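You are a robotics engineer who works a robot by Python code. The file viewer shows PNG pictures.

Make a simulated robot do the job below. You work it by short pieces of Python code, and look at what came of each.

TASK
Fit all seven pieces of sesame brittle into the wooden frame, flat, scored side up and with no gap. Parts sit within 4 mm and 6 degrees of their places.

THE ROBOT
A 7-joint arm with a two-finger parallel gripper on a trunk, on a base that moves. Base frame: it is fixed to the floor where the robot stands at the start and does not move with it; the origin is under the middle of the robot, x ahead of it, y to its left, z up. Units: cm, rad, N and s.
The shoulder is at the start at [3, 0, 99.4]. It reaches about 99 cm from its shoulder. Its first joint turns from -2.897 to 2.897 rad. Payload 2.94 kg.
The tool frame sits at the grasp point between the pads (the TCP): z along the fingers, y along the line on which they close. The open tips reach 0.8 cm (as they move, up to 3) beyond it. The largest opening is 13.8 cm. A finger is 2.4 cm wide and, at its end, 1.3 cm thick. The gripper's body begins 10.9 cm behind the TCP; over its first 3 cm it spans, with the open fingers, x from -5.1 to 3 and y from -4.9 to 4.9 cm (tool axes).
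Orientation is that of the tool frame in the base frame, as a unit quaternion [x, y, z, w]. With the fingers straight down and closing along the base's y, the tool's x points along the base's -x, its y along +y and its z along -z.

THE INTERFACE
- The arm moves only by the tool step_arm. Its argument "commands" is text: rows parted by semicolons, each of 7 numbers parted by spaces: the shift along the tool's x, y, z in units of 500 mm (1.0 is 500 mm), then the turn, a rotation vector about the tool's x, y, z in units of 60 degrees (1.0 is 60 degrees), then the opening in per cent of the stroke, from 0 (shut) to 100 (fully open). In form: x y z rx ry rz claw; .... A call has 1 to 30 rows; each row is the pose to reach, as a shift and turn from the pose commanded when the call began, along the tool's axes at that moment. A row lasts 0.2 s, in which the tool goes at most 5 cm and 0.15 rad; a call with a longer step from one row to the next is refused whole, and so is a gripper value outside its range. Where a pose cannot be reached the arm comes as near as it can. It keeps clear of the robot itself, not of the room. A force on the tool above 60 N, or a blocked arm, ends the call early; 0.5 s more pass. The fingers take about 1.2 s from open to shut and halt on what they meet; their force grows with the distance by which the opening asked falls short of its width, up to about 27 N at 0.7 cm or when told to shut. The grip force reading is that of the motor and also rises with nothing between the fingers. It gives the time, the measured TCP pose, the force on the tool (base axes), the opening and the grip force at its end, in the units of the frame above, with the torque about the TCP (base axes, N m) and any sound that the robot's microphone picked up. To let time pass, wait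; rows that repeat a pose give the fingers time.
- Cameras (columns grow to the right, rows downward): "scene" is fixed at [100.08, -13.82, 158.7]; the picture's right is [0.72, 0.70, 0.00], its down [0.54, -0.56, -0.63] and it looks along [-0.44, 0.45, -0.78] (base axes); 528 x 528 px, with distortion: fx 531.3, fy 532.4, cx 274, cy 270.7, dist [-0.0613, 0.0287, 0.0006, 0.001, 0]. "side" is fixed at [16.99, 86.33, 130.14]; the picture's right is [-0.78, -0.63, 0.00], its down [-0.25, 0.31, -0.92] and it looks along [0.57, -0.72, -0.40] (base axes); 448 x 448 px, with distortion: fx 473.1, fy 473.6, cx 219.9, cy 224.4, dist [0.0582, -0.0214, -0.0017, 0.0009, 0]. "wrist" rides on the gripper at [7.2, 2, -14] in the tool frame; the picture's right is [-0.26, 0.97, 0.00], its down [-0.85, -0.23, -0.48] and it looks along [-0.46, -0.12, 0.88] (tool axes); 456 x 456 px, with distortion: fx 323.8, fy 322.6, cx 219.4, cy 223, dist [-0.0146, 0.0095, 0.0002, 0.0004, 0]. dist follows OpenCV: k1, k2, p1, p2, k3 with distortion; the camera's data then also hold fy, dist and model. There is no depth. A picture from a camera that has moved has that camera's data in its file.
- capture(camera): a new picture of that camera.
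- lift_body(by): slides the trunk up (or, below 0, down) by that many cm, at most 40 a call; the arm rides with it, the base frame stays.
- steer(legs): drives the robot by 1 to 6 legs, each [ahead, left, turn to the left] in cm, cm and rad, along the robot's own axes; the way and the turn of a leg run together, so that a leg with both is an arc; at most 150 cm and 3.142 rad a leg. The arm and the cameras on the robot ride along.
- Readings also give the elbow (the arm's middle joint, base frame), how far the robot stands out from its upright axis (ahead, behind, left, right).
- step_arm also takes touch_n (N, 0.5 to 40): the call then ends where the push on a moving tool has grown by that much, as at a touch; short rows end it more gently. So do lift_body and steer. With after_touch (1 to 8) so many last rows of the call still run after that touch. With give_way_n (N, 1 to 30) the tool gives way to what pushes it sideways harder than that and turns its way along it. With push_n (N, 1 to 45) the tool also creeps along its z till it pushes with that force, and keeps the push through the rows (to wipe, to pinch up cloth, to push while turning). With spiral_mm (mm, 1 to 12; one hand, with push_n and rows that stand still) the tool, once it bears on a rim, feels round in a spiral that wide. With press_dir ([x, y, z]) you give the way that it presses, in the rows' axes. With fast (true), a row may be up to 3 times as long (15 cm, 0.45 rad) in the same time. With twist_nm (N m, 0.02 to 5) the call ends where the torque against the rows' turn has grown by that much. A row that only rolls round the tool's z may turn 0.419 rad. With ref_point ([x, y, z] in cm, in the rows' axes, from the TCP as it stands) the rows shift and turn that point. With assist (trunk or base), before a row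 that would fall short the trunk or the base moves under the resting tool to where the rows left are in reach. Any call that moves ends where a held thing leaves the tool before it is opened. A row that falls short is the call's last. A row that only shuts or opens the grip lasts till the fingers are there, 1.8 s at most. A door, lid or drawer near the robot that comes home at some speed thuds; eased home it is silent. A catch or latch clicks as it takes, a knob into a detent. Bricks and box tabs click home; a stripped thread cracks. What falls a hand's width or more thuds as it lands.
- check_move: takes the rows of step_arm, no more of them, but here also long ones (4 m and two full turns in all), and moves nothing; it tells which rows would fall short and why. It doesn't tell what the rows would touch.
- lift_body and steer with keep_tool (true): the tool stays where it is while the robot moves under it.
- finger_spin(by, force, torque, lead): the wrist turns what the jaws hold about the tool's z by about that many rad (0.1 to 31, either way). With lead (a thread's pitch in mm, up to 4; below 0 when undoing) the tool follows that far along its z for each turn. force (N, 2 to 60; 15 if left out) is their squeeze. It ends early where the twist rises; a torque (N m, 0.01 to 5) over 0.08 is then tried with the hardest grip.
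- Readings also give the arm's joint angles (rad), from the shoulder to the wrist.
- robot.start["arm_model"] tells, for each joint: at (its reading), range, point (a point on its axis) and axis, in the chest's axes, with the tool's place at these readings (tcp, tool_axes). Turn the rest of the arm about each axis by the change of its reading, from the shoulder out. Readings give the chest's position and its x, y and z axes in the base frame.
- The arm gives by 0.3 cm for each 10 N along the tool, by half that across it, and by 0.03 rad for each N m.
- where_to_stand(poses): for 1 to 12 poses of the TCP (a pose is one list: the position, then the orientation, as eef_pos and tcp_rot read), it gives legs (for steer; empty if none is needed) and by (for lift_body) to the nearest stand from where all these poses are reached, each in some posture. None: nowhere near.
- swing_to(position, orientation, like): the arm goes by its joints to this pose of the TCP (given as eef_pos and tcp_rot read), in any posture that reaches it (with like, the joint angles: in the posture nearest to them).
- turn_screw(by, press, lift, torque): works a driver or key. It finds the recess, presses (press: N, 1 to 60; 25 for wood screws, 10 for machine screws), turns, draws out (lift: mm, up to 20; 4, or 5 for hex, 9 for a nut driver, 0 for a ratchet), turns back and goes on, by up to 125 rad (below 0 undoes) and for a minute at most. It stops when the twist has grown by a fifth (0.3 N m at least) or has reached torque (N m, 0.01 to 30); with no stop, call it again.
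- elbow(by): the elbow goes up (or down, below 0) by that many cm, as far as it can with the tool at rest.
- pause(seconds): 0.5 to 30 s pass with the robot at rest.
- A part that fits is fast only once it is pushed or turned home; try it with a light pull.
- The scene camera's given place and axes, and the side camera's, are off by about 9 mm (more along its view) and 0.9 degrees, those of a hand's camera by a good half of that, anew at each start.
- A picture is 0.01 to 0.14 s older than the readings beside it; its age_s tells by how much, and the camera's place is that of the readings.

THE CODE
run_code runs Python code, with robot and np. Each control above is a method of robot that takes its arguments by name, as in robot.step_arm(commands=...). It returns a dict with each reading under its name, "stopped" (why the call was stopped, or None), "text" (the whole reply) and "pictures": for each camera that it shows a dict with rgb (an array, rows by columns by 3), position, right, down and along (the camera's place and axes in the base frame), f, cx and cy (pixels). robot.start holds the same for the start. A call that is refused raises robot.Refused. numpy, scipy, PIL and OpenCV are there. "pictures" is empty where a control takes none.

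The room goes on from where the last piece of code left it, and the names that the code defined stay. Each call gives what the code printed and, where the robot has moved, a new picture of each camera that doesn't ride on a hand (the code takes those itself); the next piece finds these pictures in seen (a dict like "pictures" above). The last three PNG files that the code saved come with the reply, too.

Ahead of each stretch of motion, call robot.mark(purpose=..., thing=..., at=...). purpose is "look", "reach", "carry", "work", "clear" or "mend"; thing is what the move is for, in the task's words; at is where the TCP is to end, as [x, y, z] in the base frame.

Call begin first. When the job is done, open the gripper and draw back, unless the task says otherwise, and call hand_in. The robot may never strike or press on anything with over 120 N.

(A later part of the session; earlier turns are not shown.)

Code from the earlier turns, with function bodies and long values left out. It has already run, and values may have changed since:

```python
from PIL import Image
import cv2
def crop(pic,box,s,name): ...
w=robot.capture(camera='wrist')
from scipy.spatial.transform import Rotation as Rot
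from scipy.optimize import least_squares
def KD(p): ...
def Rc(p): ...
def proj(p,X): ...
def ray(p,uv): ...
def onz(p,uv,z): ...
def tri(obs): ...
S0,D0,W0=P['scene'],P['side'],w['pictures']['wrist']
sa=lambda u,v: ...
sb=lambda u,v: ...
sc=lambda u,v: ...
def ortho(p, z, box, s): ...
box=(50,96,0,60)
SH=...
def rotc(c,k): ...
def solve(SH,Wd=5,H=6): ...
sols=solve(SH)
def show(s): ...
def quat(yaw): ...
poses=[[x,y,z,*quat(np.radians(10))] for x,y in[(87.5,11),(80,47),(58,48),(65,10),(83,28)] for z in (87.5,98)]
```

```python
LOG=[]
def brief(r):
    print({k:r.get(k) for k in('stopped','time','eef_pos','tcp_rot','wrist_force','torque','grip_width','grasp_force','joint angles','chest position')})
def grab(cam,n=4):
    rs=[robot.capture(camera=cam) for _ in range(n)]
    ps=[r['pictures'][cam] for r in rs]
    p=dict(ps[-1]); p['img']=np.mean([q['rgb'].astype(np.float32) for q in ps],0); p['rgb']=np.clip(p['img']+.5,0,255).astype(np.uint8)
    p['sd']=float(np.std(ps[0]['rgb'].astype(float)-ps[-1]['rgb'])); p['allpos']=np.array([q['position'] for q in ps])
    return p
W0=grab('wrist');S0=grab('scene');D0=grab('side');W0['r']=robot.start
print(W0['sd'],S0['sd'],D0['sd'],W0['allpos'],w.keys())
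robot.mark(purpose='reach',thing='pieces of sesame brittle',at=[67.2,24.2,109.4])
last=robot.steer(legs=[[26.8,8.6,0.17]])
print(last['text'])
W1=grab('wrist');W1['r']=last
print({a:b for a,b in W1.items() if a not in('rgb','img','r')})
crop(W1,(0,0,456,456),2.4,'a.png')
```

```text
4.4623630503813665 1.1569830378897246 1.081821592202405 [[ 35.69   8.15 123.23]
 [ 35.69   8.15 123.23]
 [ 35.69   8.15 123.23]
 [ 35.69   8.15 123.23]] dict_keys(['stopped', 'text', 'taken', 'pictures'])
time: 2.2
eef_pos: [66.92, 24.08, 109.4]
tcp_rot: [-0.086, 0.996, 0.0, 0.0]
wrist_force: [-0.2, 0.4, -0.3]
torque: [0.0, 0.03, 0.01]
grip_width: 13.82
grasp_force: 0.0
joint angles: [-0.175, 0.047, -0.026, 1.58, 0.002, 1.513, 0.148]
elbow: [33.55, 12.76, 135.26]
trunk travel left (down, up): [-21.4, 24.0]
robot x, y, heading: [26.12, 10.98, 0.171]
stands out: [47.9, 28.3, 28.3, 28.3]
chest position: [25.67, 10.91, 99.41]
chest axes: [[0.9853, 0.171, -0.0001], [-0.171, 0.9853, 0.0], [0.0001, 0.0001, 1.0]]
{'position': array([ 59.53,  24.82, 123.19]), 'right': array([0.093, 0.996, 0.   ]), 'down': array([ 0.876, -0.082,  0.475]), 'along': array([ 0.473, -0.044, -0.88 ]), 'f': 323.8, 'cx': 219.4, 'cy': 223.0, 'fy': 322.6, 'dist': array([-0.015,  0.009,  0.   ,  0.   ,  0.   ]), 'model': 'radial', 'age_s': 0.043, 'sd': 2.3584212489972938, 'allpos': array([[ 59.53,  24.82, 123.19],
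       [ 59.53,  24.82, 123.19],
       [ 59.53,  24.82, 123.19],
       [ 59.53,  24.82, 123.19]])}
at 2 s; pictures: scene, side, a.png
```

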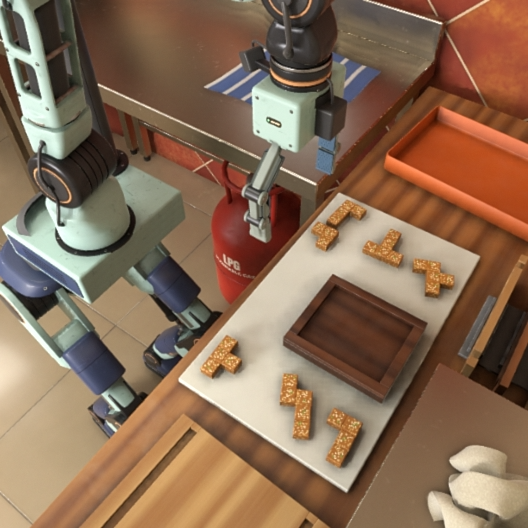

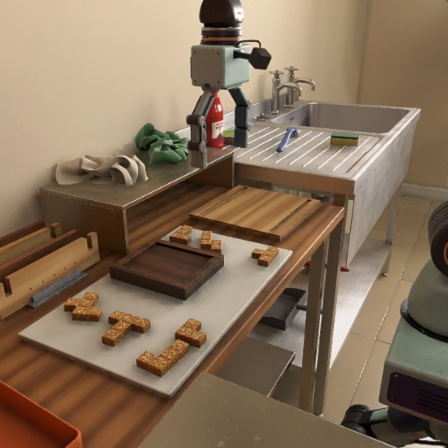

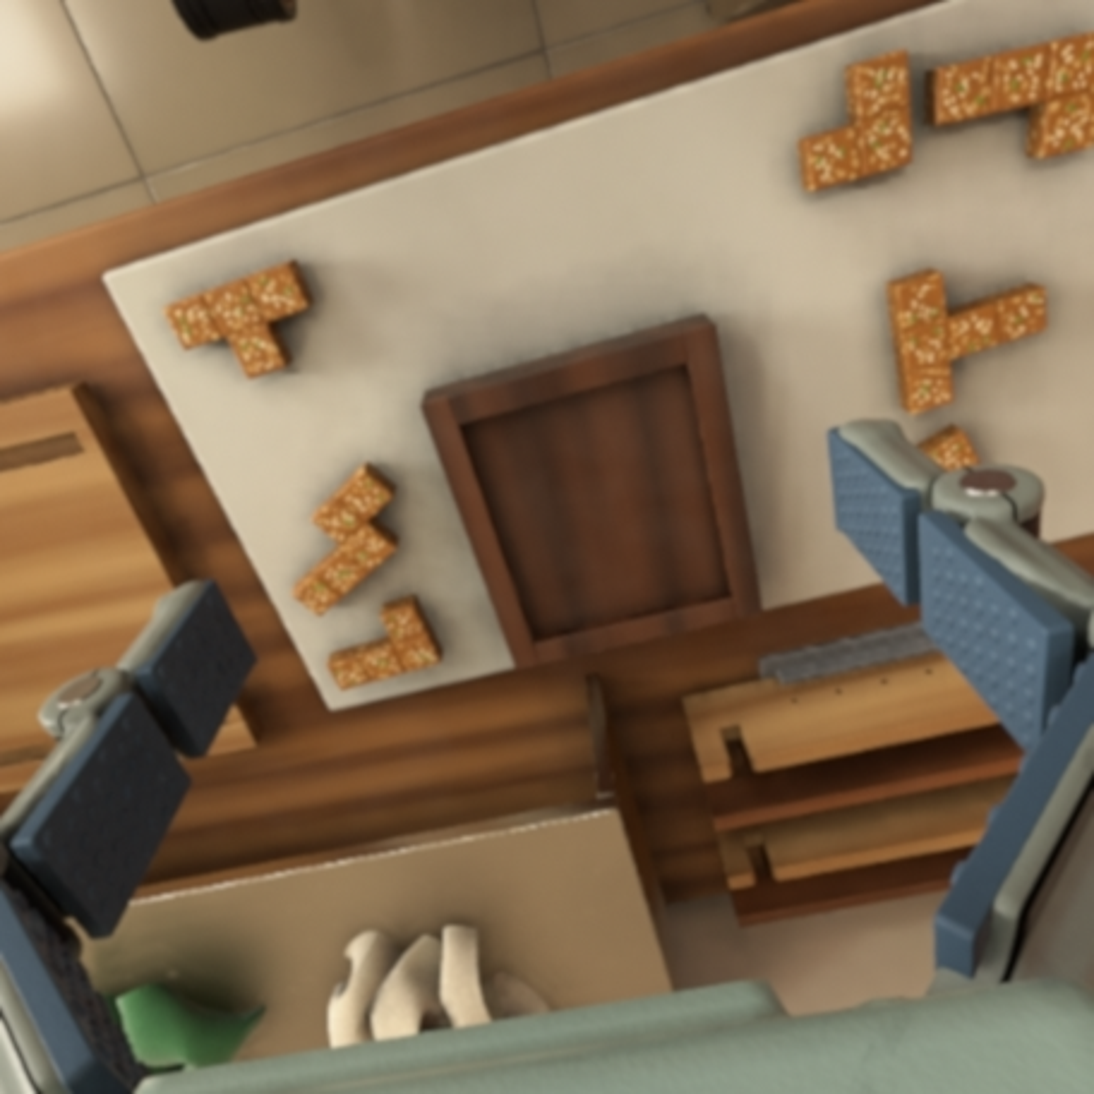

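```python
from scipy.ndimage import map_coordinates, gaussian_filter1d
def outline(cells):
    # ccw polygon in (X=-row,Y=-col) cell units; returns vertices and inset directions
    cs={(-r,-c) for c,r in cells}; E={}
    for x,y in cs:
        if (x,y-1) not in cs:E[(x-.5,y-.5)]=(x+.5,y-.5)
        if (x+1,y) not in cs:E[(x+.5,y-.5)]=(x+.5,y+.5)
        if (x,y+1) not in cs:E[(x+.5,y+.5)]=(x-.5,y+.5)
        if (x-1,y) not in cs:E[(x-.5,y+.5)]=(x-.5,y-.5)
    v=[min(E)]
    while E[v[-1]]!=v[0]: v.append(E[v[-1]])
    v=np.array(v);d1=v-np.roll(v,1,0);d2=np.roll(v,-1,0)-v
    k=np.abs(d1-d2).sum(1)>0
    n=lambda d:np.c_[-d[:,1],d[:,0]]
    return v[k],(n(d1)+n(d2))[k]
OUT={n:outline(c) for n,c in SH.items()}
def R2(a): return np.array([[np.cos(a),-np.sin(a)],[np.sin(a),np.cos(a)]])
RECT=np.array([[-.5,-.5],[.5,-.5],[.5,.5],[-.5,.5]])
d2r=np.radians
M=dict(zb=np.array([84.]),board=np.array([72.7,30.6,d2r(10)]),bsz=np.array([30.,50.]),
  frame=np.array([77.2,27.8,d2r(10)]),fin=np.array([14.4,12.]),fout=np.array([18.,15.6]),fh=np.array([2.4,1.5]),
  pc=np.array([2.35,0.04,1.5]),scene=np.zeros(6),side=np.zeros(6),he=np.zeros(6))
VIEWS={'S0':('scene',S0),'D0':('side',D0),'W0':('he',W0),'W1':('he',W1)}
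M['W0']=np.zeros(6);M['W1']=np.zeros(6)
def adj(p,d):
    R=p['R'] if 'R' in p else Rc(p)
    q=dict(p);q['position']=np.array(p['position'])+d[:3]@R
    R=Rot.from_rotvec(d[3:]).as_matrix().T@R
    q['right'],q['down'],q['along']=R;q['R']=R;return q
_Rc=Rc
def Rc(p):
    if 'R' in p: return p['R']
    Mx=np.array([p['right'],p['down'],p['along']],float);u,s,vt=np.linalg.svd(Mx);p['R']=u@vt;return p['R']
def cam(v,M):
    k,p=VIEWS[v]
    if v in M:p=adj(p,M[v])
    return adj(p,M[k])
def base(n): return n.split('_')[0]
def poly(n,M):
    zb=M['zb'][0]
    if n=='board': q=M['board'];return RECT*M['bsz']@R2(q[2]).T+q[:2],zb-.6,zb
    if n=='fout': q=M['frame'];return RECT*M['fout']@R2(q[2]).T+q[:2],zb,zb+M['fh'][0]
    if n=='fin': q=M['frame'];return (RECT*M['fin'])[::-1]@R2(q[2]).T+q[:2],zb+M['fh'][1],zb+M['fh'][0]
    v,i=OUT[base(n)];q=M[n];z0=zb+(M['fh'][1] if '_' in n else 0)
    return (v*M['pc'][0]+i*M['pc'][1])@R2(q[2]).T+q[:2],z0,z0+M['pc'][2]
PRI={'scene':[.7,.7,1.]+[.012]*3,'side':[.7,.7,1.]+[.012]*3,'he':[.35,.35,.5]+[.007]*3}
def prior(k):
    if k in PRI: return np.array(PRI[k])
    if k in VIEWS: return np.array([.04]*3+[.0012]*3)
def fit(resf,keys,M,loss='soft_l1',cov=False):
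    sz=[len(M[k]) for k in keys];ix=np.r_[0,np.cumsum(sz)]
    def un(x):
        N=dict(M)
        for k,a,b in zip(keys,ix,ix[1:]):N[k]=x[a:b]
        return N
    def f(x):
        N=un(x);r=resf(N)
        if loss=='cauchy': r=np.sign(r)*np.sqrt(2.25*np.log1p(r*r/2.25))
        return np.concatenate([r]+[N[k]/prior(k) for k in keys if prior(k) is not None])
    s=least_squares(f,np.concatenate([M[k] for k in keys]),x_scale='jac',max_nfev=25)
    N=un(s.x.copy())
    C=np.linalg.pinv(s.jac.T@s.jac);sd=np.sqrt(np.diag(C))
    global SD; SD={k:sd[a:b] for k,a,b in zip(keys,ix,ix[1:])}
    return N
sw=lambda u,v:np.array([(u+.5)/2.4-.5,(v+.5)/2.4-.5])
obs=[('S0','board',0,1,sa(28,637)),('D0','board',0,1,sb(1018,184)),('W0','board',0,1,sc(466,523)),('W1','board',0,1,sw(103,274)),
('S0','board',1,1,sa(566,992)),('D0','board',1,1,sb(612,92)),('W0','board',1,1,sc(595,752)),('W1','board',1,1,sw(330,711)),
('S0','board',2,1,sa(992,242)),('D0','board',2,1,sb(30,484)),('S0','board',3,1,sa(541,41)),('D0','board',3,1,sb(575,706)),
('S0','fout',0,1,sa(364,503)),('D0','fout',0,1,sb(770,198)),('W1','fout',0,1,sw(423,403)),
('S0','fout',1,1,sa(685,695)),('D0','fout',1,1,sb(530,143)),('W1','fout',1,1,sw(516,668)),
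('S0','fout',2,1,sa(823,457)),('D0','fout',2,1,sb(359,241)),('W1','fout',2,1,sw(762,610)),
('S0','fout',3,1,sa(521,301)),('D0','fout',3,1,sb(632,320)),('W1','fout',3,1,sw(716,324)),
('D0','fout',3,0,sb(630,361)),('D0','fout',2,0,sb(361,280)),('D0','fout',0,0,sb(770,236)),('S0','fout',0,0,sa(364,528)),('S0','fout',1,0,sa(678,713)),
('S0','fin',3,1,sa(409,494)),('S0','fin',2,1,sa(672,648)),('S0','fin',1,1,sa(780,466)),('S0','fin',0,1,sa(528,333)),
('W1','fin',3,1,sw(461,425)),('W1','fin',2,1,sw(534,641)),('W1','fin',1,1,sw(731,596)),('W1','fin',0,1,sw(687,364)),('D0','fin',2,1,sb(528,154)),('D0','fin',3,1,sb(733,205))]
def pt(o,N):
    v,z0,z1=poly(o[1],N);return np.r_[v[o[2]],z1 if o[3] else z0]
rf=lambda N:np.concatenate([(proj(cam(o[0],N),pt(o,N))[0]-o[4])/.6 for o in obs])
M=fit(rf,['zb','board','bsz','frame','fin','fout','fh','scene','side','he','W0','W1'],M)
print(np.std(rf(M)*.6));M['fh'][1]=M['fh'][0]-.8
for k in SD:print(k,M[k],SD[k])
for v,f in(('S0','a'),('W1','b'),('D0','c')): Image.fromarray(ortho(cam(v,M),M['zb'][0]+1.5,box,20)).save(f+'.png')
```

```text
0.5902361835056247
zb [82.446] [0.439]
board [73.795 30.126  0.184] [0.365 0.346 0.004]
bsz [29.896 50.183] [0.161 0.264]
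frame [78.604 27.357  0.177] [0.367 0.343 0.004]
fin [14.473 11.946] [0.097 0.087]
fout [17.61  15.212] [0.104 0.095]
fh [2.625 1.825] [0.061 0.   ]
scene [ 0.314  1.377  1.017 -0.01  -0.002 -0.006] [0.477 0.482 0.524 0.004 0.004 0.004]
side [-0.858 -0.294 -1.057 -0.008  0.004  0.004] [0.432 0.424 0.479 0.003 0.004 0.003]
he [-0.049 -0.143 -0.604  0.006  0.001  0.003] [0.303 0.302 0.389 0.004 0.004 0.004]
W0 [-0.001  0.008  0.002 -0.    -0.    -0.   ] [0.04  0.039 0.04  0.001 0.001 0.001]
W1 [ 0.    -0.01  -0.006  0.     0.     0.   ] [0.039 0.039 0.04  0.001 0.001 0.001]
at 2 s; pictures: a.png, b.png, c.png
```

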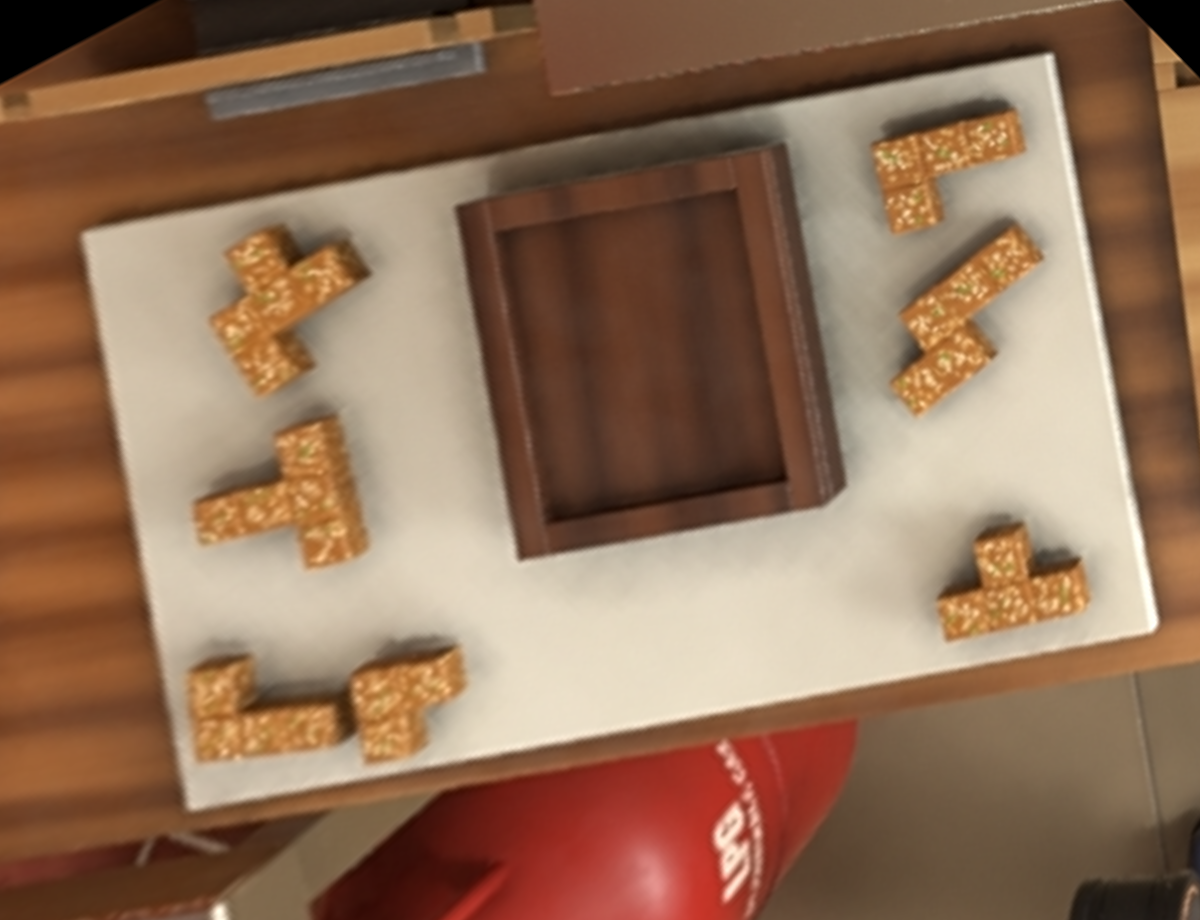

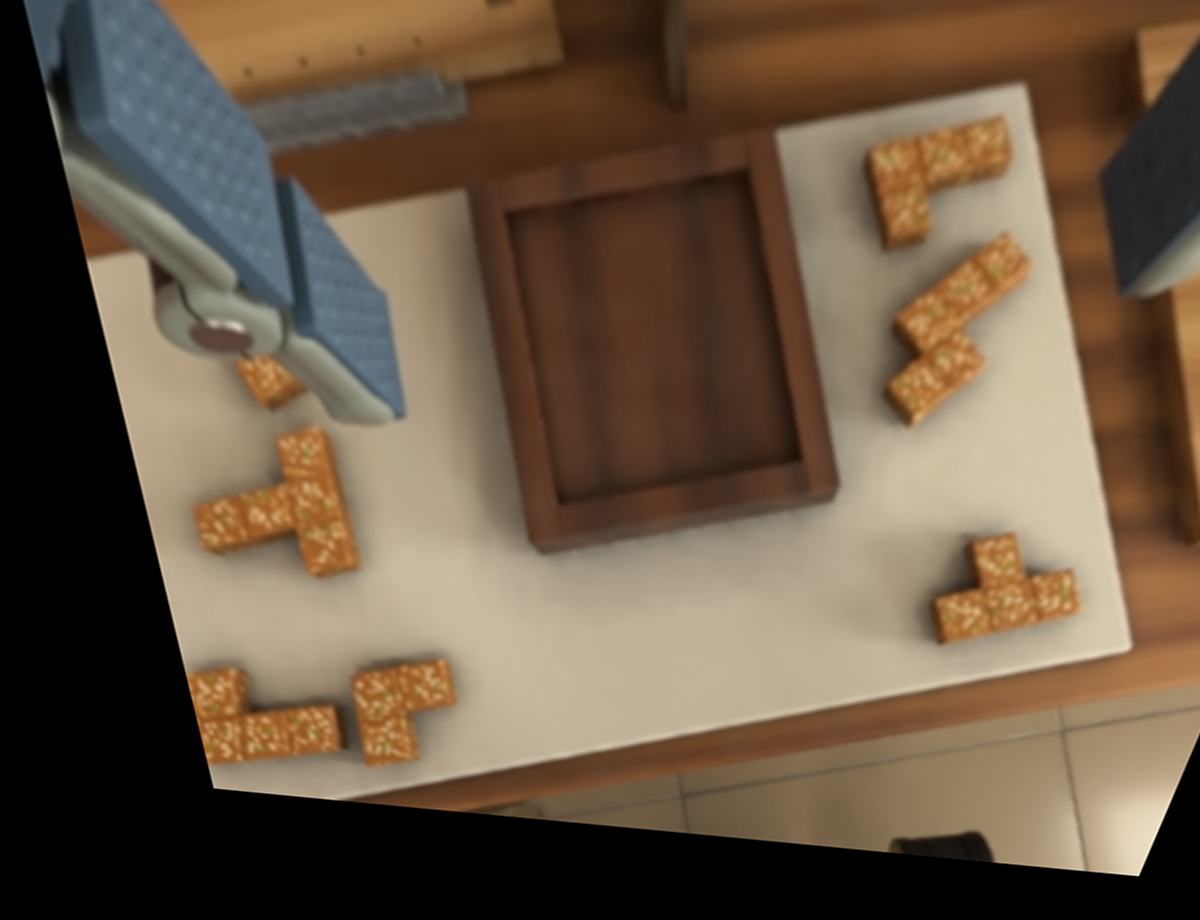

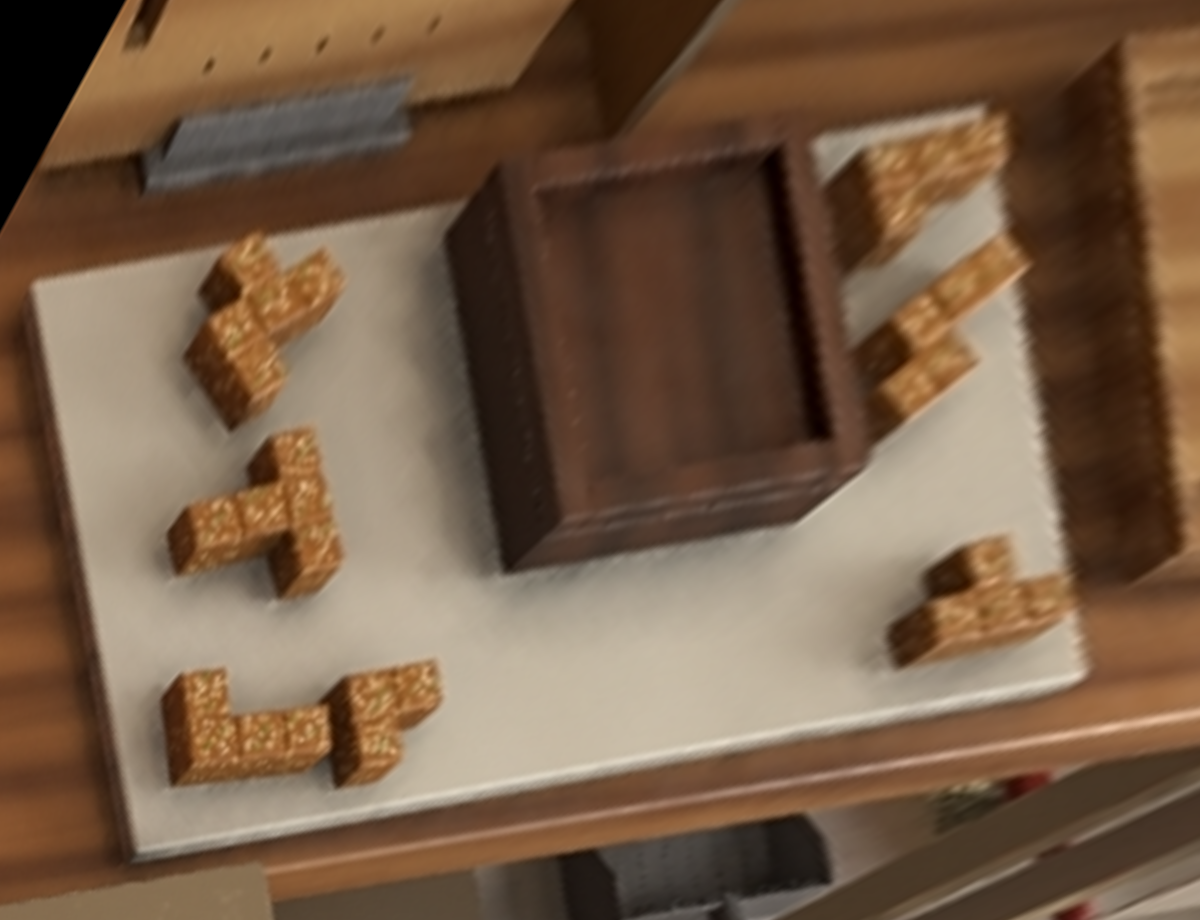

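```python
for n,(u,v,a) in dict(La=(898,162,13),Lb=(220,738,4),V=(380,694,10),t=(1008,605,11),T=(310,497,13),F=(273,298,30),N=(932,318,38)).items():
    M[n]=np.array([96-v/20,60-u/20,d2r(a)])
PRES={v:list(SH) for v in VIEWS}
def inpoly(Pt,V):
    x,y=Pt[:,0][:,None],Pt[:,1][:,None];a=V;b=np.roll(V,-1,0)
    c=((a[:,1]>y)!=(b[:,1]>y))&(x<(b[:,0]-a[:,0])*(y-a[:,1])/(b[:,1]-a[:,1]+1e-12)+a[:,0])
    return c.sum(1)%2==1
def solid(X,names,M):
    hit=np.zeros(len(X),bool)
    for n in names:
        V,z0,z1=poly(n,M);k=(X[:,2]>z0)&(X[:,2]<z1)&(X[:,:2]>V.min(0)).all(1)&(X[:,:2]<V.max(0)).all(1)
        if not k.any():continue
        h=inpoly(X[k],V)
        if n=='fout':
            V2,a,b=poly('fin',M);h&=~(inpoly(X[k],V2)&(X[k,2]>a))
        hit[np.where(k)[0][h]]=True
    return hit
def hits(c,uv,zlo,names,M):
    zs=np.arange(zlo+.03,M['zb'][0]+3.6,.08)
    if len(zs)==0:return np.zeros(len(uv),bool)
    d=ray(c,uv);o=c['position']
    X=o+d[:,None,:]*((zs[None,:]-o[2])/d[:,2:3])[:,:,None]
    return solid(X.reshape(-1,3),names,M).reshape(len(uv),-1).any(1)
MASK={}
def mk(polys,s):
    m=np.zeros((456,456),np.uint8)
    for p in polys:cv2.fillPoly(m,[(np.array(p)/s).astype(np.int32)],1)
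    return cv2.dilate(m,np.ones((9,9),np.uint8))>0
MASK['W0']=MASK['W1']=mk([[(215,578),(258,660),(190,790),(110,940),(140,1094),(0,1094),(0,800),(40,690),(160,590)],[(828,428),(890,418),(945,470),(1040,465),(1094,560),(1094,1094),(100,1094),(930,980),(1020,750),(835,535)],[(170,0),(300,0),(300,25),(190,45)]],2.4)
def edges(v,M,only=None):
    c=cam(v,M);out=[];names=PRES[v]+['fout']
    for n in (only or PRES[v]+['fout','fin','board']):
        if n not in names+['fin','board']:continue
        V,z0,z1=poly(n,M)
        for i in range(len(V)):
            a,b=V[i],V[(i+1)%len(V)];t=(b-a)/np.linalg.norm(b-a);no=np.array([t[1],-t[0]])
            front=(c['position'][:2]-a)@no>0
            if n=='board':
                if front: continue
                lv=[1]
            elif n=='fin': lv=[1]
            else: lv=[0 if front else 1]
            for l in lv:
                z=z1 if l else z0
                tt=np.linspace(0,1,400);X=np.c_[a+(b-a)*tt[:,None],np.full(400,z)]
                Xc=(X-c['position'])@c['R'].T
                ok=(Xc[:,2]>3)&(np.abs(Xc[:,:2])<Xc[:,2:]*.85).all(1)
                if ok.sum()<5:continue
                tt=tt[ok];uv=proj(c,X[ok]);s=np.r_[0,np.cumsum(np.linalg.norm(np.diff(uv,axis=0),axis=1))]
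                if s[-1]<8:continue
                ns=max(1,int((s[-1]-6)/(10 if n=='board' else 4)))
                ts=np.interp(3+(np.arange(ns)+.5)*(s[-1]-6)/ns,s,tt)
                X=np.c_[a+(b-a)*ts[:,None],np.full(ns,z)];uv=proj(c,X)
                tg=proj(c,X+np.r_[t,0]*.02)-uv;tg/=np.linalg.norm(tg,axis=1)[:,None]
                nn=np.c_[-tg[:,1],tg[:,0]];nn*=np.sign(((proj(c,X+np.r_[no,0]*.02)-uv)*nn).sum(1))[:,None]
                H=c['rgb'].shape[0];ok=((uv>6)&(uv<H-7)).all(1)
                if v in MASK: ok&=~MASK[v][np.clip(uv[:,1],0,H-1).astype(int),np.clip(uv[:,0],0,H-1).astype(int)]
                if n=='fin':
                    for sg in(-3,0,3): ok&=~hits(c,uv+nn*sg,z0,PRES[v],M)
                elif n=='board':
                    for sg in(-4,0,4): ok&=~hits(c,uv+nn*sg,z,names,M)
                else:
                    nm=names if '_' not in n else PRES[v]
                    ok&=~hits(c,uv+nn*1.,z0,nm,M)&~hits(c,uv+nn*4,z0,nm,M)
                    if '_' in n:
                        if l==0: ok&=~hits(c,uv+nn*2,z0,['fout'],M)
                    else: ok&=inpoly(onz(c,uv+nn*4,M['zb'][0]),poly('board',M)[0])
                if ok.any():out.append(dict(v=v,n=n,i=i,l=l,t=ts[ok],uv=uv[ok],nn=nn[ok],tg=tg[ok],front=front))
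    return out
def measure(E,rng):
    out=[]
    for e in E:
        img=VIEWS[e['v']][1]['img'];ss=np.arange(-rng-2,rng+2.01,.25);tt=np.arange(-2,2.1,1)
        G=e['uv'][:,None,None,:]+e['nn'][:,None,None,:]*ss[None,:,None,None]+e['tg'][:,None,None,:]*tt[None,None,:,None]
        pr=np.stack([map_coordinates(img[...,k],[G[...,1],G[...,0]],order=1,mode='nearest').mean(2) for k in range(3)],-1)
        n=e['n']
        if n=='board': f=-pr[...,2];th=8
        elif n=='fout': f=pr.mean(-1);th=6
        elif n=='fin': f=-pr.mean(-1);th=2
        else: f=pr[...,2]-pr[...,0]*(.8 if '_' not in n else 1);th=5
        g=gaussian_filter1d(f,2.5,axis=1,order=1)*4
        j=g[:,8:-8].argmax(1)+8;r=np.arange(len(j));a,b,c=g[r,j-1],g[r,j],g[r,j+1]
        ok=(b>th)&(b>=a)&(b>=c);off=ss[j]+.25*.5*(a-c)/np.minimum(a-2*b+c,-1e-9)
        if ok.any():
            q=dict(e);q['m']=e['uv']+e['nn']*off[:,None]
            for k in('t','uv','nn','tg','m'):q[k]=q[k][ok]
            out.append(q)
    return out
M['bias']=np.zeros(4);PRI['bias']=[.3]*4
BI={'board':0,'fout':1,'fin':2}
def eres(E,N,split=False):
    pl={n:poly(n,N) for n in {e['n'] for e in E}};R=[]
    for v in dict.fromkeys(e['v'] for e in E):
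        Ev=[e for e in E if e['v']==v];X=[];B=[]
        for e in Ev:
            V,z0,z1=pl[e['n']];a,b=V[e['i']],V[(e['i']+1)%len(V)]
            x=np.empty((len(e['t']),4));x[:,:2]=a+(b-a)*e['t'][:,None];x[:,2]=z1 if e['l'] else z0;x[:,3]=N['bias'][BI.get(e['n'],3)];X.append(x)
        X=np.vstack(X)
        R.append(((proj(cam(v,N),X[:,:3])-np.vstack([e['m'] for e in Ev]))*np.vstack([e['nn'] for e in Ev])).sum(1)+X[:,3])
    return R if split else np.concatenate(R)
def refine(M,views,keys,rngs=(3,2,1.5),only=None,sig=.4):
    global E
    for rg in rngs:
        E=measure(sum([edges(v,M,only) for v in views],[]),rg)
        M=fit(lambda N:eres(E,N)/sig,keys,M,loss='cauchy')
    print({v:(len(r),round(float(np.median(abs(r))*1.48),2)) for v,r in zip(dict.fromkeys(e['v'] for e in E),eres(E,M,True))})
    return M
def draw(v,M,box,s,name,extra=[]):
    c=cam(v,M);im=np.array(Image.fromarray(c['rgb']).crop(box).resize((int((box[2]-box[0])*s),int((box[3]-box[1])*s)),Image.BICUBIC))
    T=lambda uv:np.round(((uv-box[:2]+.5)*s-.5)*16).astype(np.int32)
    for n in PRES[v]+['fout','fin']+extra:
        V,z0,z1=poly(n,M);X=np.c_[V,np.full(len(V),z1)]
        if (((X-c['position'])@c['R'].T)[:,2]<3).any():continue
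        cv2.polylines(im,[T(proj(c,X))],True,(0,255,255),1,cv2.LINE_AA,4)
    for e in E:
        if e['v']==v:
            for p in T(e['m']):cv2.circle(im,tuple(int(a) for a in p),24,(0,0,255) if e['l'] else (255,0,255),-1,cv2.LINE_AA,4)
    Image.fromarray(im).save(name)
GK=['zb','board','bsz','frame','fin','fout','fh','pc','bias','scene','side','he']
import time;t0=time.time()
M=refine(M,list(VIEWS),GK+list(SH)+['W0','W1'])
print(time.time()-t0)
for k in SD:print(k,M[k],SD[k])
draw('S0',M,(170,180,490,500),3.6,'a.png');draw('W1',M,(0,0,456,330),2.8,'b.png');draw('D0',M,(10,200,310,410),4,'c.png')
```

```text
{'S0': (311, 0.23), 'D0': (151, 0.2), 'W0': (110, 0.25), 'W1': (389, 0.2)}
8.587558269500732
zb [82.846] [0.39]
board [73.875 29.86   0.189] [0.329 0.307 0.003]
bsz [29.817 49.884] [0.143 0.196]
frame [78.603 27.231  0.184] [0.337 0.311 0.003]
fin [14.587 12.143] [0.069 0.058]
fout [17.642 15.344] [0.076 0.067]
fh [ 2.572e+00 -1.184e+08] [0.024 0.   ]
pc [2.392 0.083 1.188] [0.011 0.013 0.028]
bias [-0.642 -0.41   0.316  0.144] [0.204 0.131 0.114 0.106]
scene [ 0.53   1.202  1.341 -0.013 -0.005 -0.012] [0.398 0.396 0.434 0.001 0.002 0.003]
side [-0.34  -0.624 -0.467 -0.008 -0.001  0.   ] [0.304 0.357 0.348 0.002 0.003 0.002]
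he [-0.144 -0.207 -0.579  0.003  0.003 -0.   ] [0.29  0.293 0.37  0.001 0.002 0.003]
La [87.977 15.266  0.242] [0.367 0.338 0.006]
Lb [59.048 48.975  0.121] [0.297 0.279 0.005]
V [61.408 41.057  0.183] [0.302 0.283 0.007]
t [65.925  9.541  0.219] [0.332 0.323 0.005]
T [71.096 44.285  0.243] [0.316 0.293 0.005]
F [80.844 45.953  0.568] [0.334 0.306 0.008]
N [80.149 13.672  0.662] [0.352 0.33  0.005]
W0 [ 0.004 -0.018  0.021  0.     0.     0.   ] [0.039 0.039 0.039 0.001 0.001 0.001]
W1 [-0.006  0.016 -0.025 -0.    -0.    -0.   ] [0.039 0.039 0.039 0.001 0.001 0.001]
at 2 s; pictures: a.png, b.png, c.png
```

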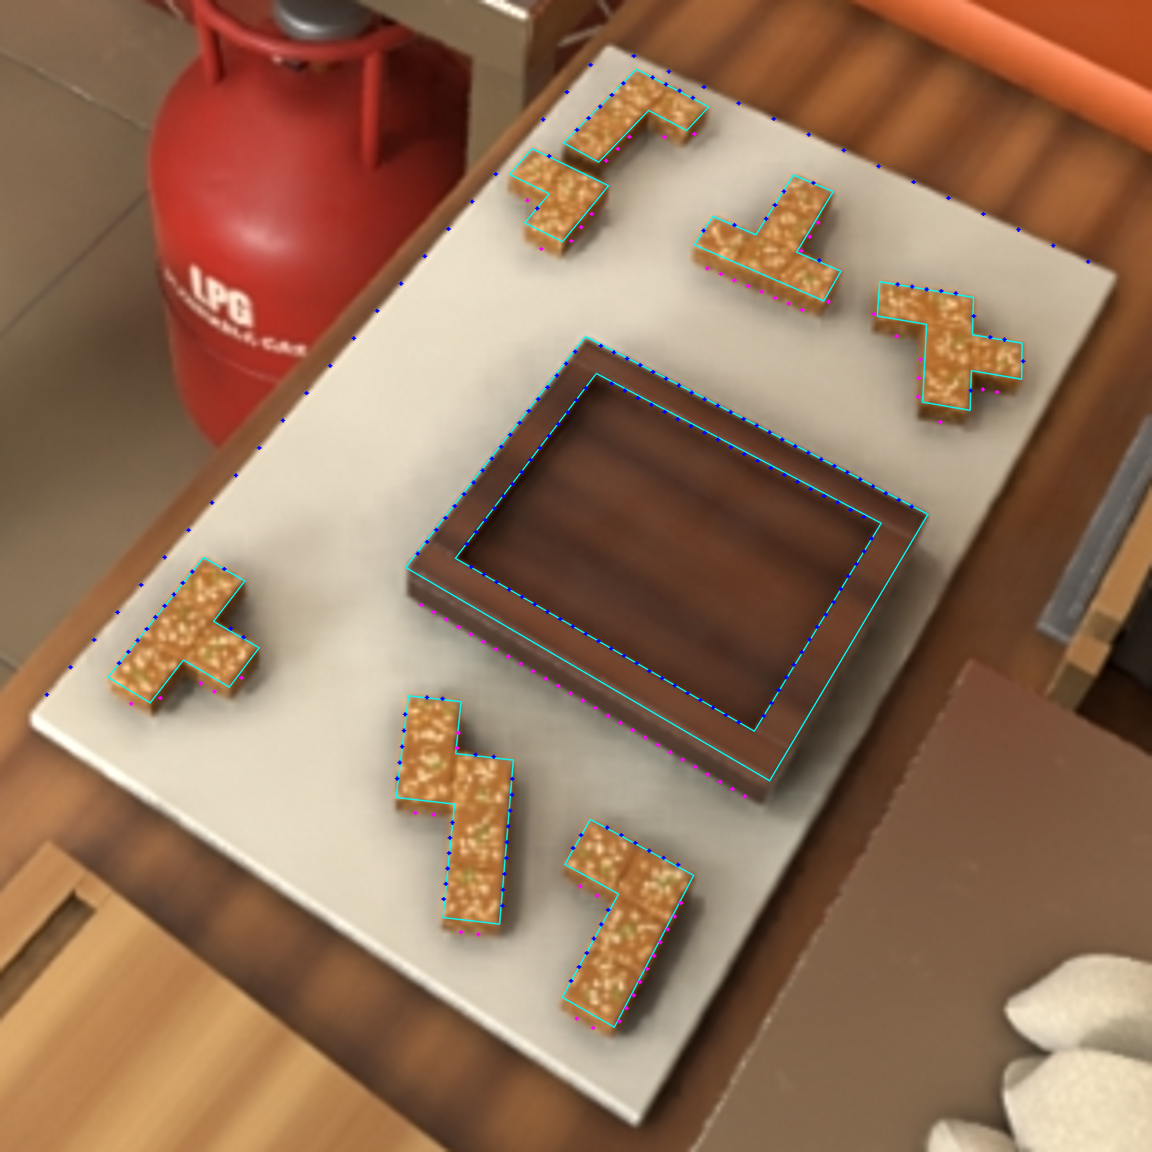

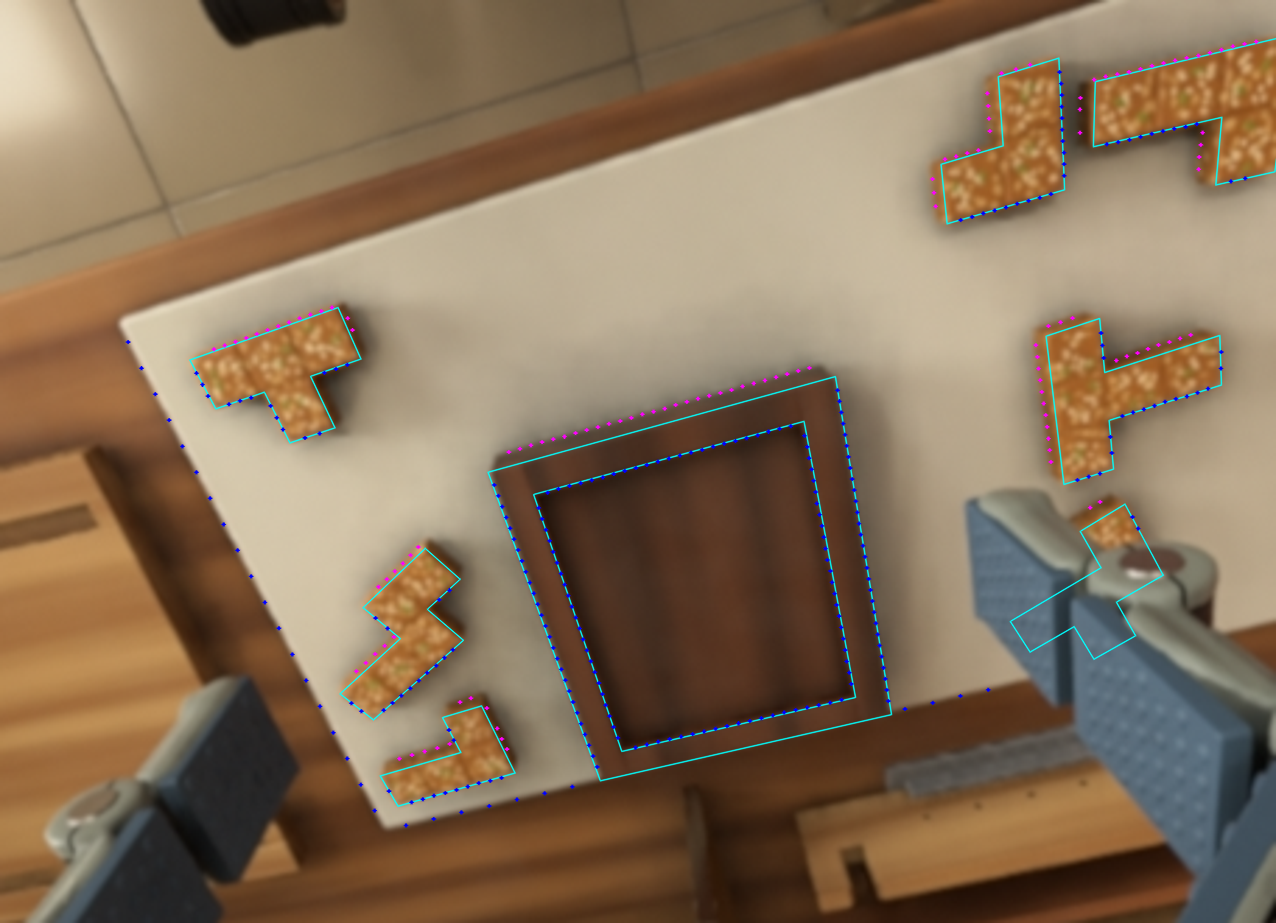

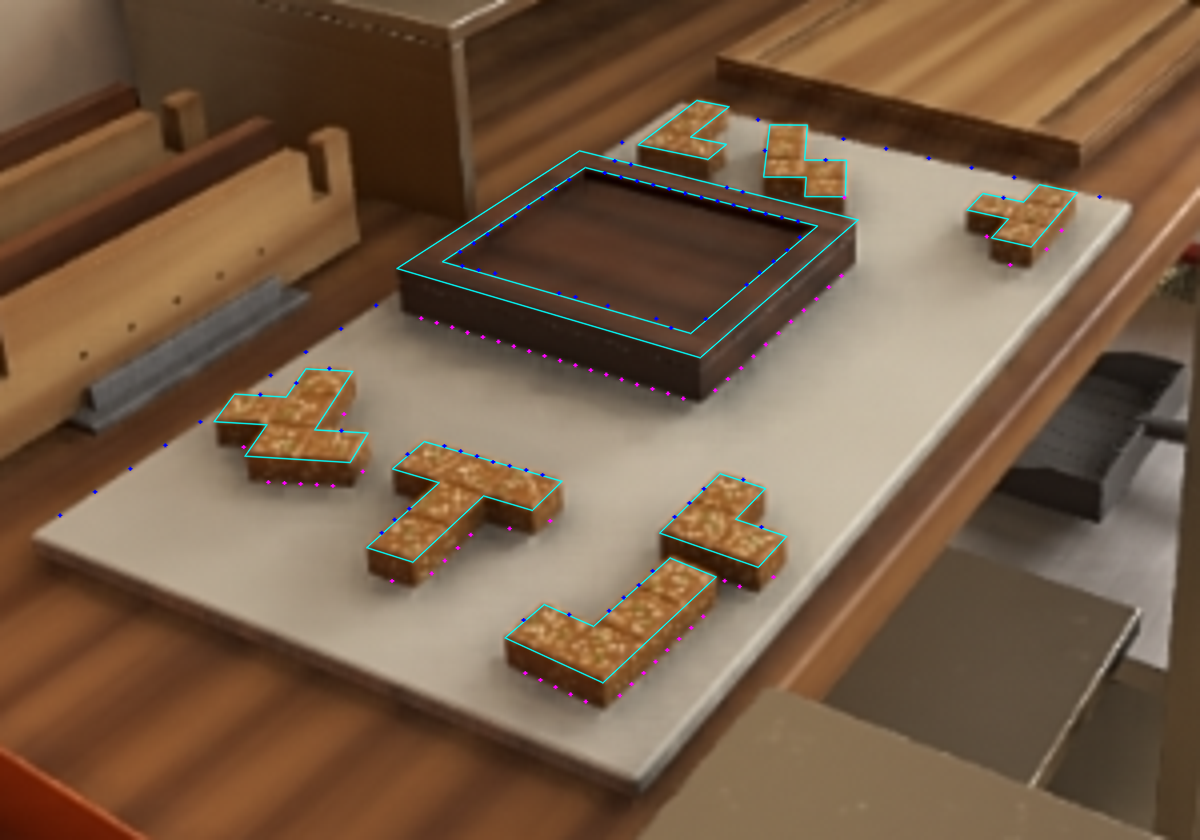

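```python
M['fh']=M['fh'][:1];M['fd']=np.array([.8])
def poly(n,M):
    zb=M['zb'][0];zf=zb+M['fh'][0]-M['fd'][0]
    if n=='board': q=M['board'];return RECT*M['bsz']@R2(q[2]).T+q[:2],zb-.6,zb
    if n=='fout': q=M['frame'];return RECT*M['fout']@R2(q[2]).T+q[:2],zb,zb+M['fh'][0]
    if n=='fin': q=M['frame'];return (RECT*M['fin'])[::-1]@R2(q[2]).T+q[:2],zf,zb+M['fh'][0]
    v,i=OUT[base(n)];q=M[n];z0=zf if '_' in n else zb
    if n+'z' in M: z0=M[n+'z'][0]
    return (v*M['pc'][0]+i*M['pc'][1])@R2(q[2]).T+q[:2],z0,z0+M['pc'][2]
cS,cD,cW=cam('S0',M),cam('D0',M),cam('W1',M)
Xs,e=tri([(cS,np.array([967/2.2-.3,799/2.2-.3])),(cD,sw(298,499)),(cW,sw(615,808))]);print('shelf',Xs,e)
print(onz(cW,[sw(130,900)],Xs[2]),onz(cS,[[790/2.2,1160/2.2]],Xs[2]))
SOL=sols[1]
# grip point (col,row in the piece), tool yaw relative to the piece, width in cells
GR={'T':((-1.2,0),90,1),'La':((0,.5),90,2),'N':((0,.5),-90,2),'t':((0,-.5),90,2),'V':((0,.5),90,2),'F':((.15,-.5),90,2),'Lb':((1.15,0),-90,1)}
def wrap(a): return (a+np.pi)%(2*np.pi)-np.pi
def grip_pose(n,q):
    (c,r),a,wd=GR[n];return q[:2]+R2(q[2])@np.array([-r,-c])*M['pc'][0],wrap(q[2]+d2r(a))
def target(n,off=(0,0)):
    k,o,cc=SOL[n];f=M['frame']
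    return np.r_[f[:2]+R2(f[2])@(np.array([2.5-o[1],2-o[0]])*M['pc'][0]+off),wrap(f[2]+k*np.pi/2)]
for n in GR:
    a,b=grip_pose(n,M[n]),grip_pose(n,target(n));print(n,a[0],round(np.degrees(a[1])),b[0],round(np.degrees(b[1])))
def Rt(yaw): return Rot.from_euler('z',yaw)*Rot.from_quat([0,1,0,0])
def yaw_of(R): x=R.as_matrix()[:,0];return np.arctan2(-x[1],-x[0])
def now(): return np.array(last['eef_pos']),Rot.from_quat(last['tcp_rot'])
def rows_txt(poses,p0,R0):
    o=[]
    for p,R,g in poses:
        d=R0.inv().apply(np.array(p)-p0)/50;rv=(R0.inv()*R).as_rotvec()/d2r(60)
        o.append(' '.join('%.6f'%a for a in np.r_[d,rv])+' %.2f'%g)
    return '; '.join(o)
pct=lambda w:float(np.clip(w/13.82*100,0,100))
ss_=lambda t:(lambda u:u*u*(3-2*u))(np.clip(t,0,1))
def arc(p0,R0,p1,R1,g0,g1,h0,h1,dyaw=None,ts=(0,1),vmax=4.2,wmax=.14):
    t=np.linspace(0,1,600)[:,None];p1=np.array(p1,float)
    B=(1-t)**3*p0+3*(1-t)**2*t*(p0+[0,0,h0])+3*(1-t)*t*t*(p1+[0,0,h1])+t**3*p1
    u=ss_((t[:,0]-ts[0])/(ts[1]-ts[0]))
    if dyaw is None:dyaw=yaw_of(R1)-yaw_of(R0)
    rem=((Rot.from_euler('z',dyaw)*R0).inv()*R1).as_rotvec()
    cost=np.r_[0,np.cumsum(np.maximum(np.linalg.norm(np.diff(B,axis=0),axis=1)/vmax,np.abs(np.diff(u)*dyaw)/wmax))]
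    for n in range(3,31):
        wv=np.minimum(1,np.minimum(np.arange(1,n+1),np.arange(n,0,-1))/3-.05)
        if wv.sum()>=cost[-1]:break
    s=np.cumsum(wv)/wv.sum()*cost[-1];out=[]
    for a in s:
        uu=np.interp(a,cost,u)
        out.append((np.array([np.interp(a,cost,B[:,k]) for k in range(3)]),Rot.from_euler('z',dyaw*uu)*R0*Rot.from_rotvec(rem*uu),g0+(g1-g0)*min(1,uu*1.15)))
    return out
p0,R0=now()
for n in GR:
    a,b=grip_pose(n,M[n]),grip_pose(n,target(n))
    ps=[(np.r_[a[0],94],Rt(a[1]),30),(np.r_[a[0],86],Rt(a[1]),30),(np.r_[(a[0]+b[0])/2,95],Rt((a[1]+b[1])/2),30),(np.r_[b[0],88],Rt(b[1]),30)]
    print(n,robot.check_move(commands=rows_txt(ps,p0,R0))['text'])
crop(seen['side'],(170,30,290,180),7,'a.png');crop(seen['scene'],(225,60,365,250),6,'b.png');crop(W1,(330,160,456,330),7,'c.png')
```

```text
shelf [92.306 26.48  93.389] [array([-1.1,  0.1]), array([-1.2, -0.6]), array([-0.6, -1. ])]
[[97.541 -2.397 93.389]] [[97.806  3.006 93.389]]
T [70.404 47.07 ] 104 [82.48  26.005] 101
La [86.816 14.98 ] 104 [82.87  30.456] 101
N [79.206 12.937] -52 [79.124 30.977] 11
t [67.092  9.8  ] 103 [74.421 30.104] 11
V [60.232 40.84 ] 100 [74.773 21.655] -79
F [82.045 46.294] 123 [77.73 23.42] 11
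Lb [59.379 46.245] -83 [75.429 26.642] 11
T every row is in reach
La every row is in reach
N every row is in reach
t every row is in reach
V every row is in reach
F every row is in reach
Lb every row is in reach
at 2 s; pictures: scene, side, a.png, b.png, c.png
```

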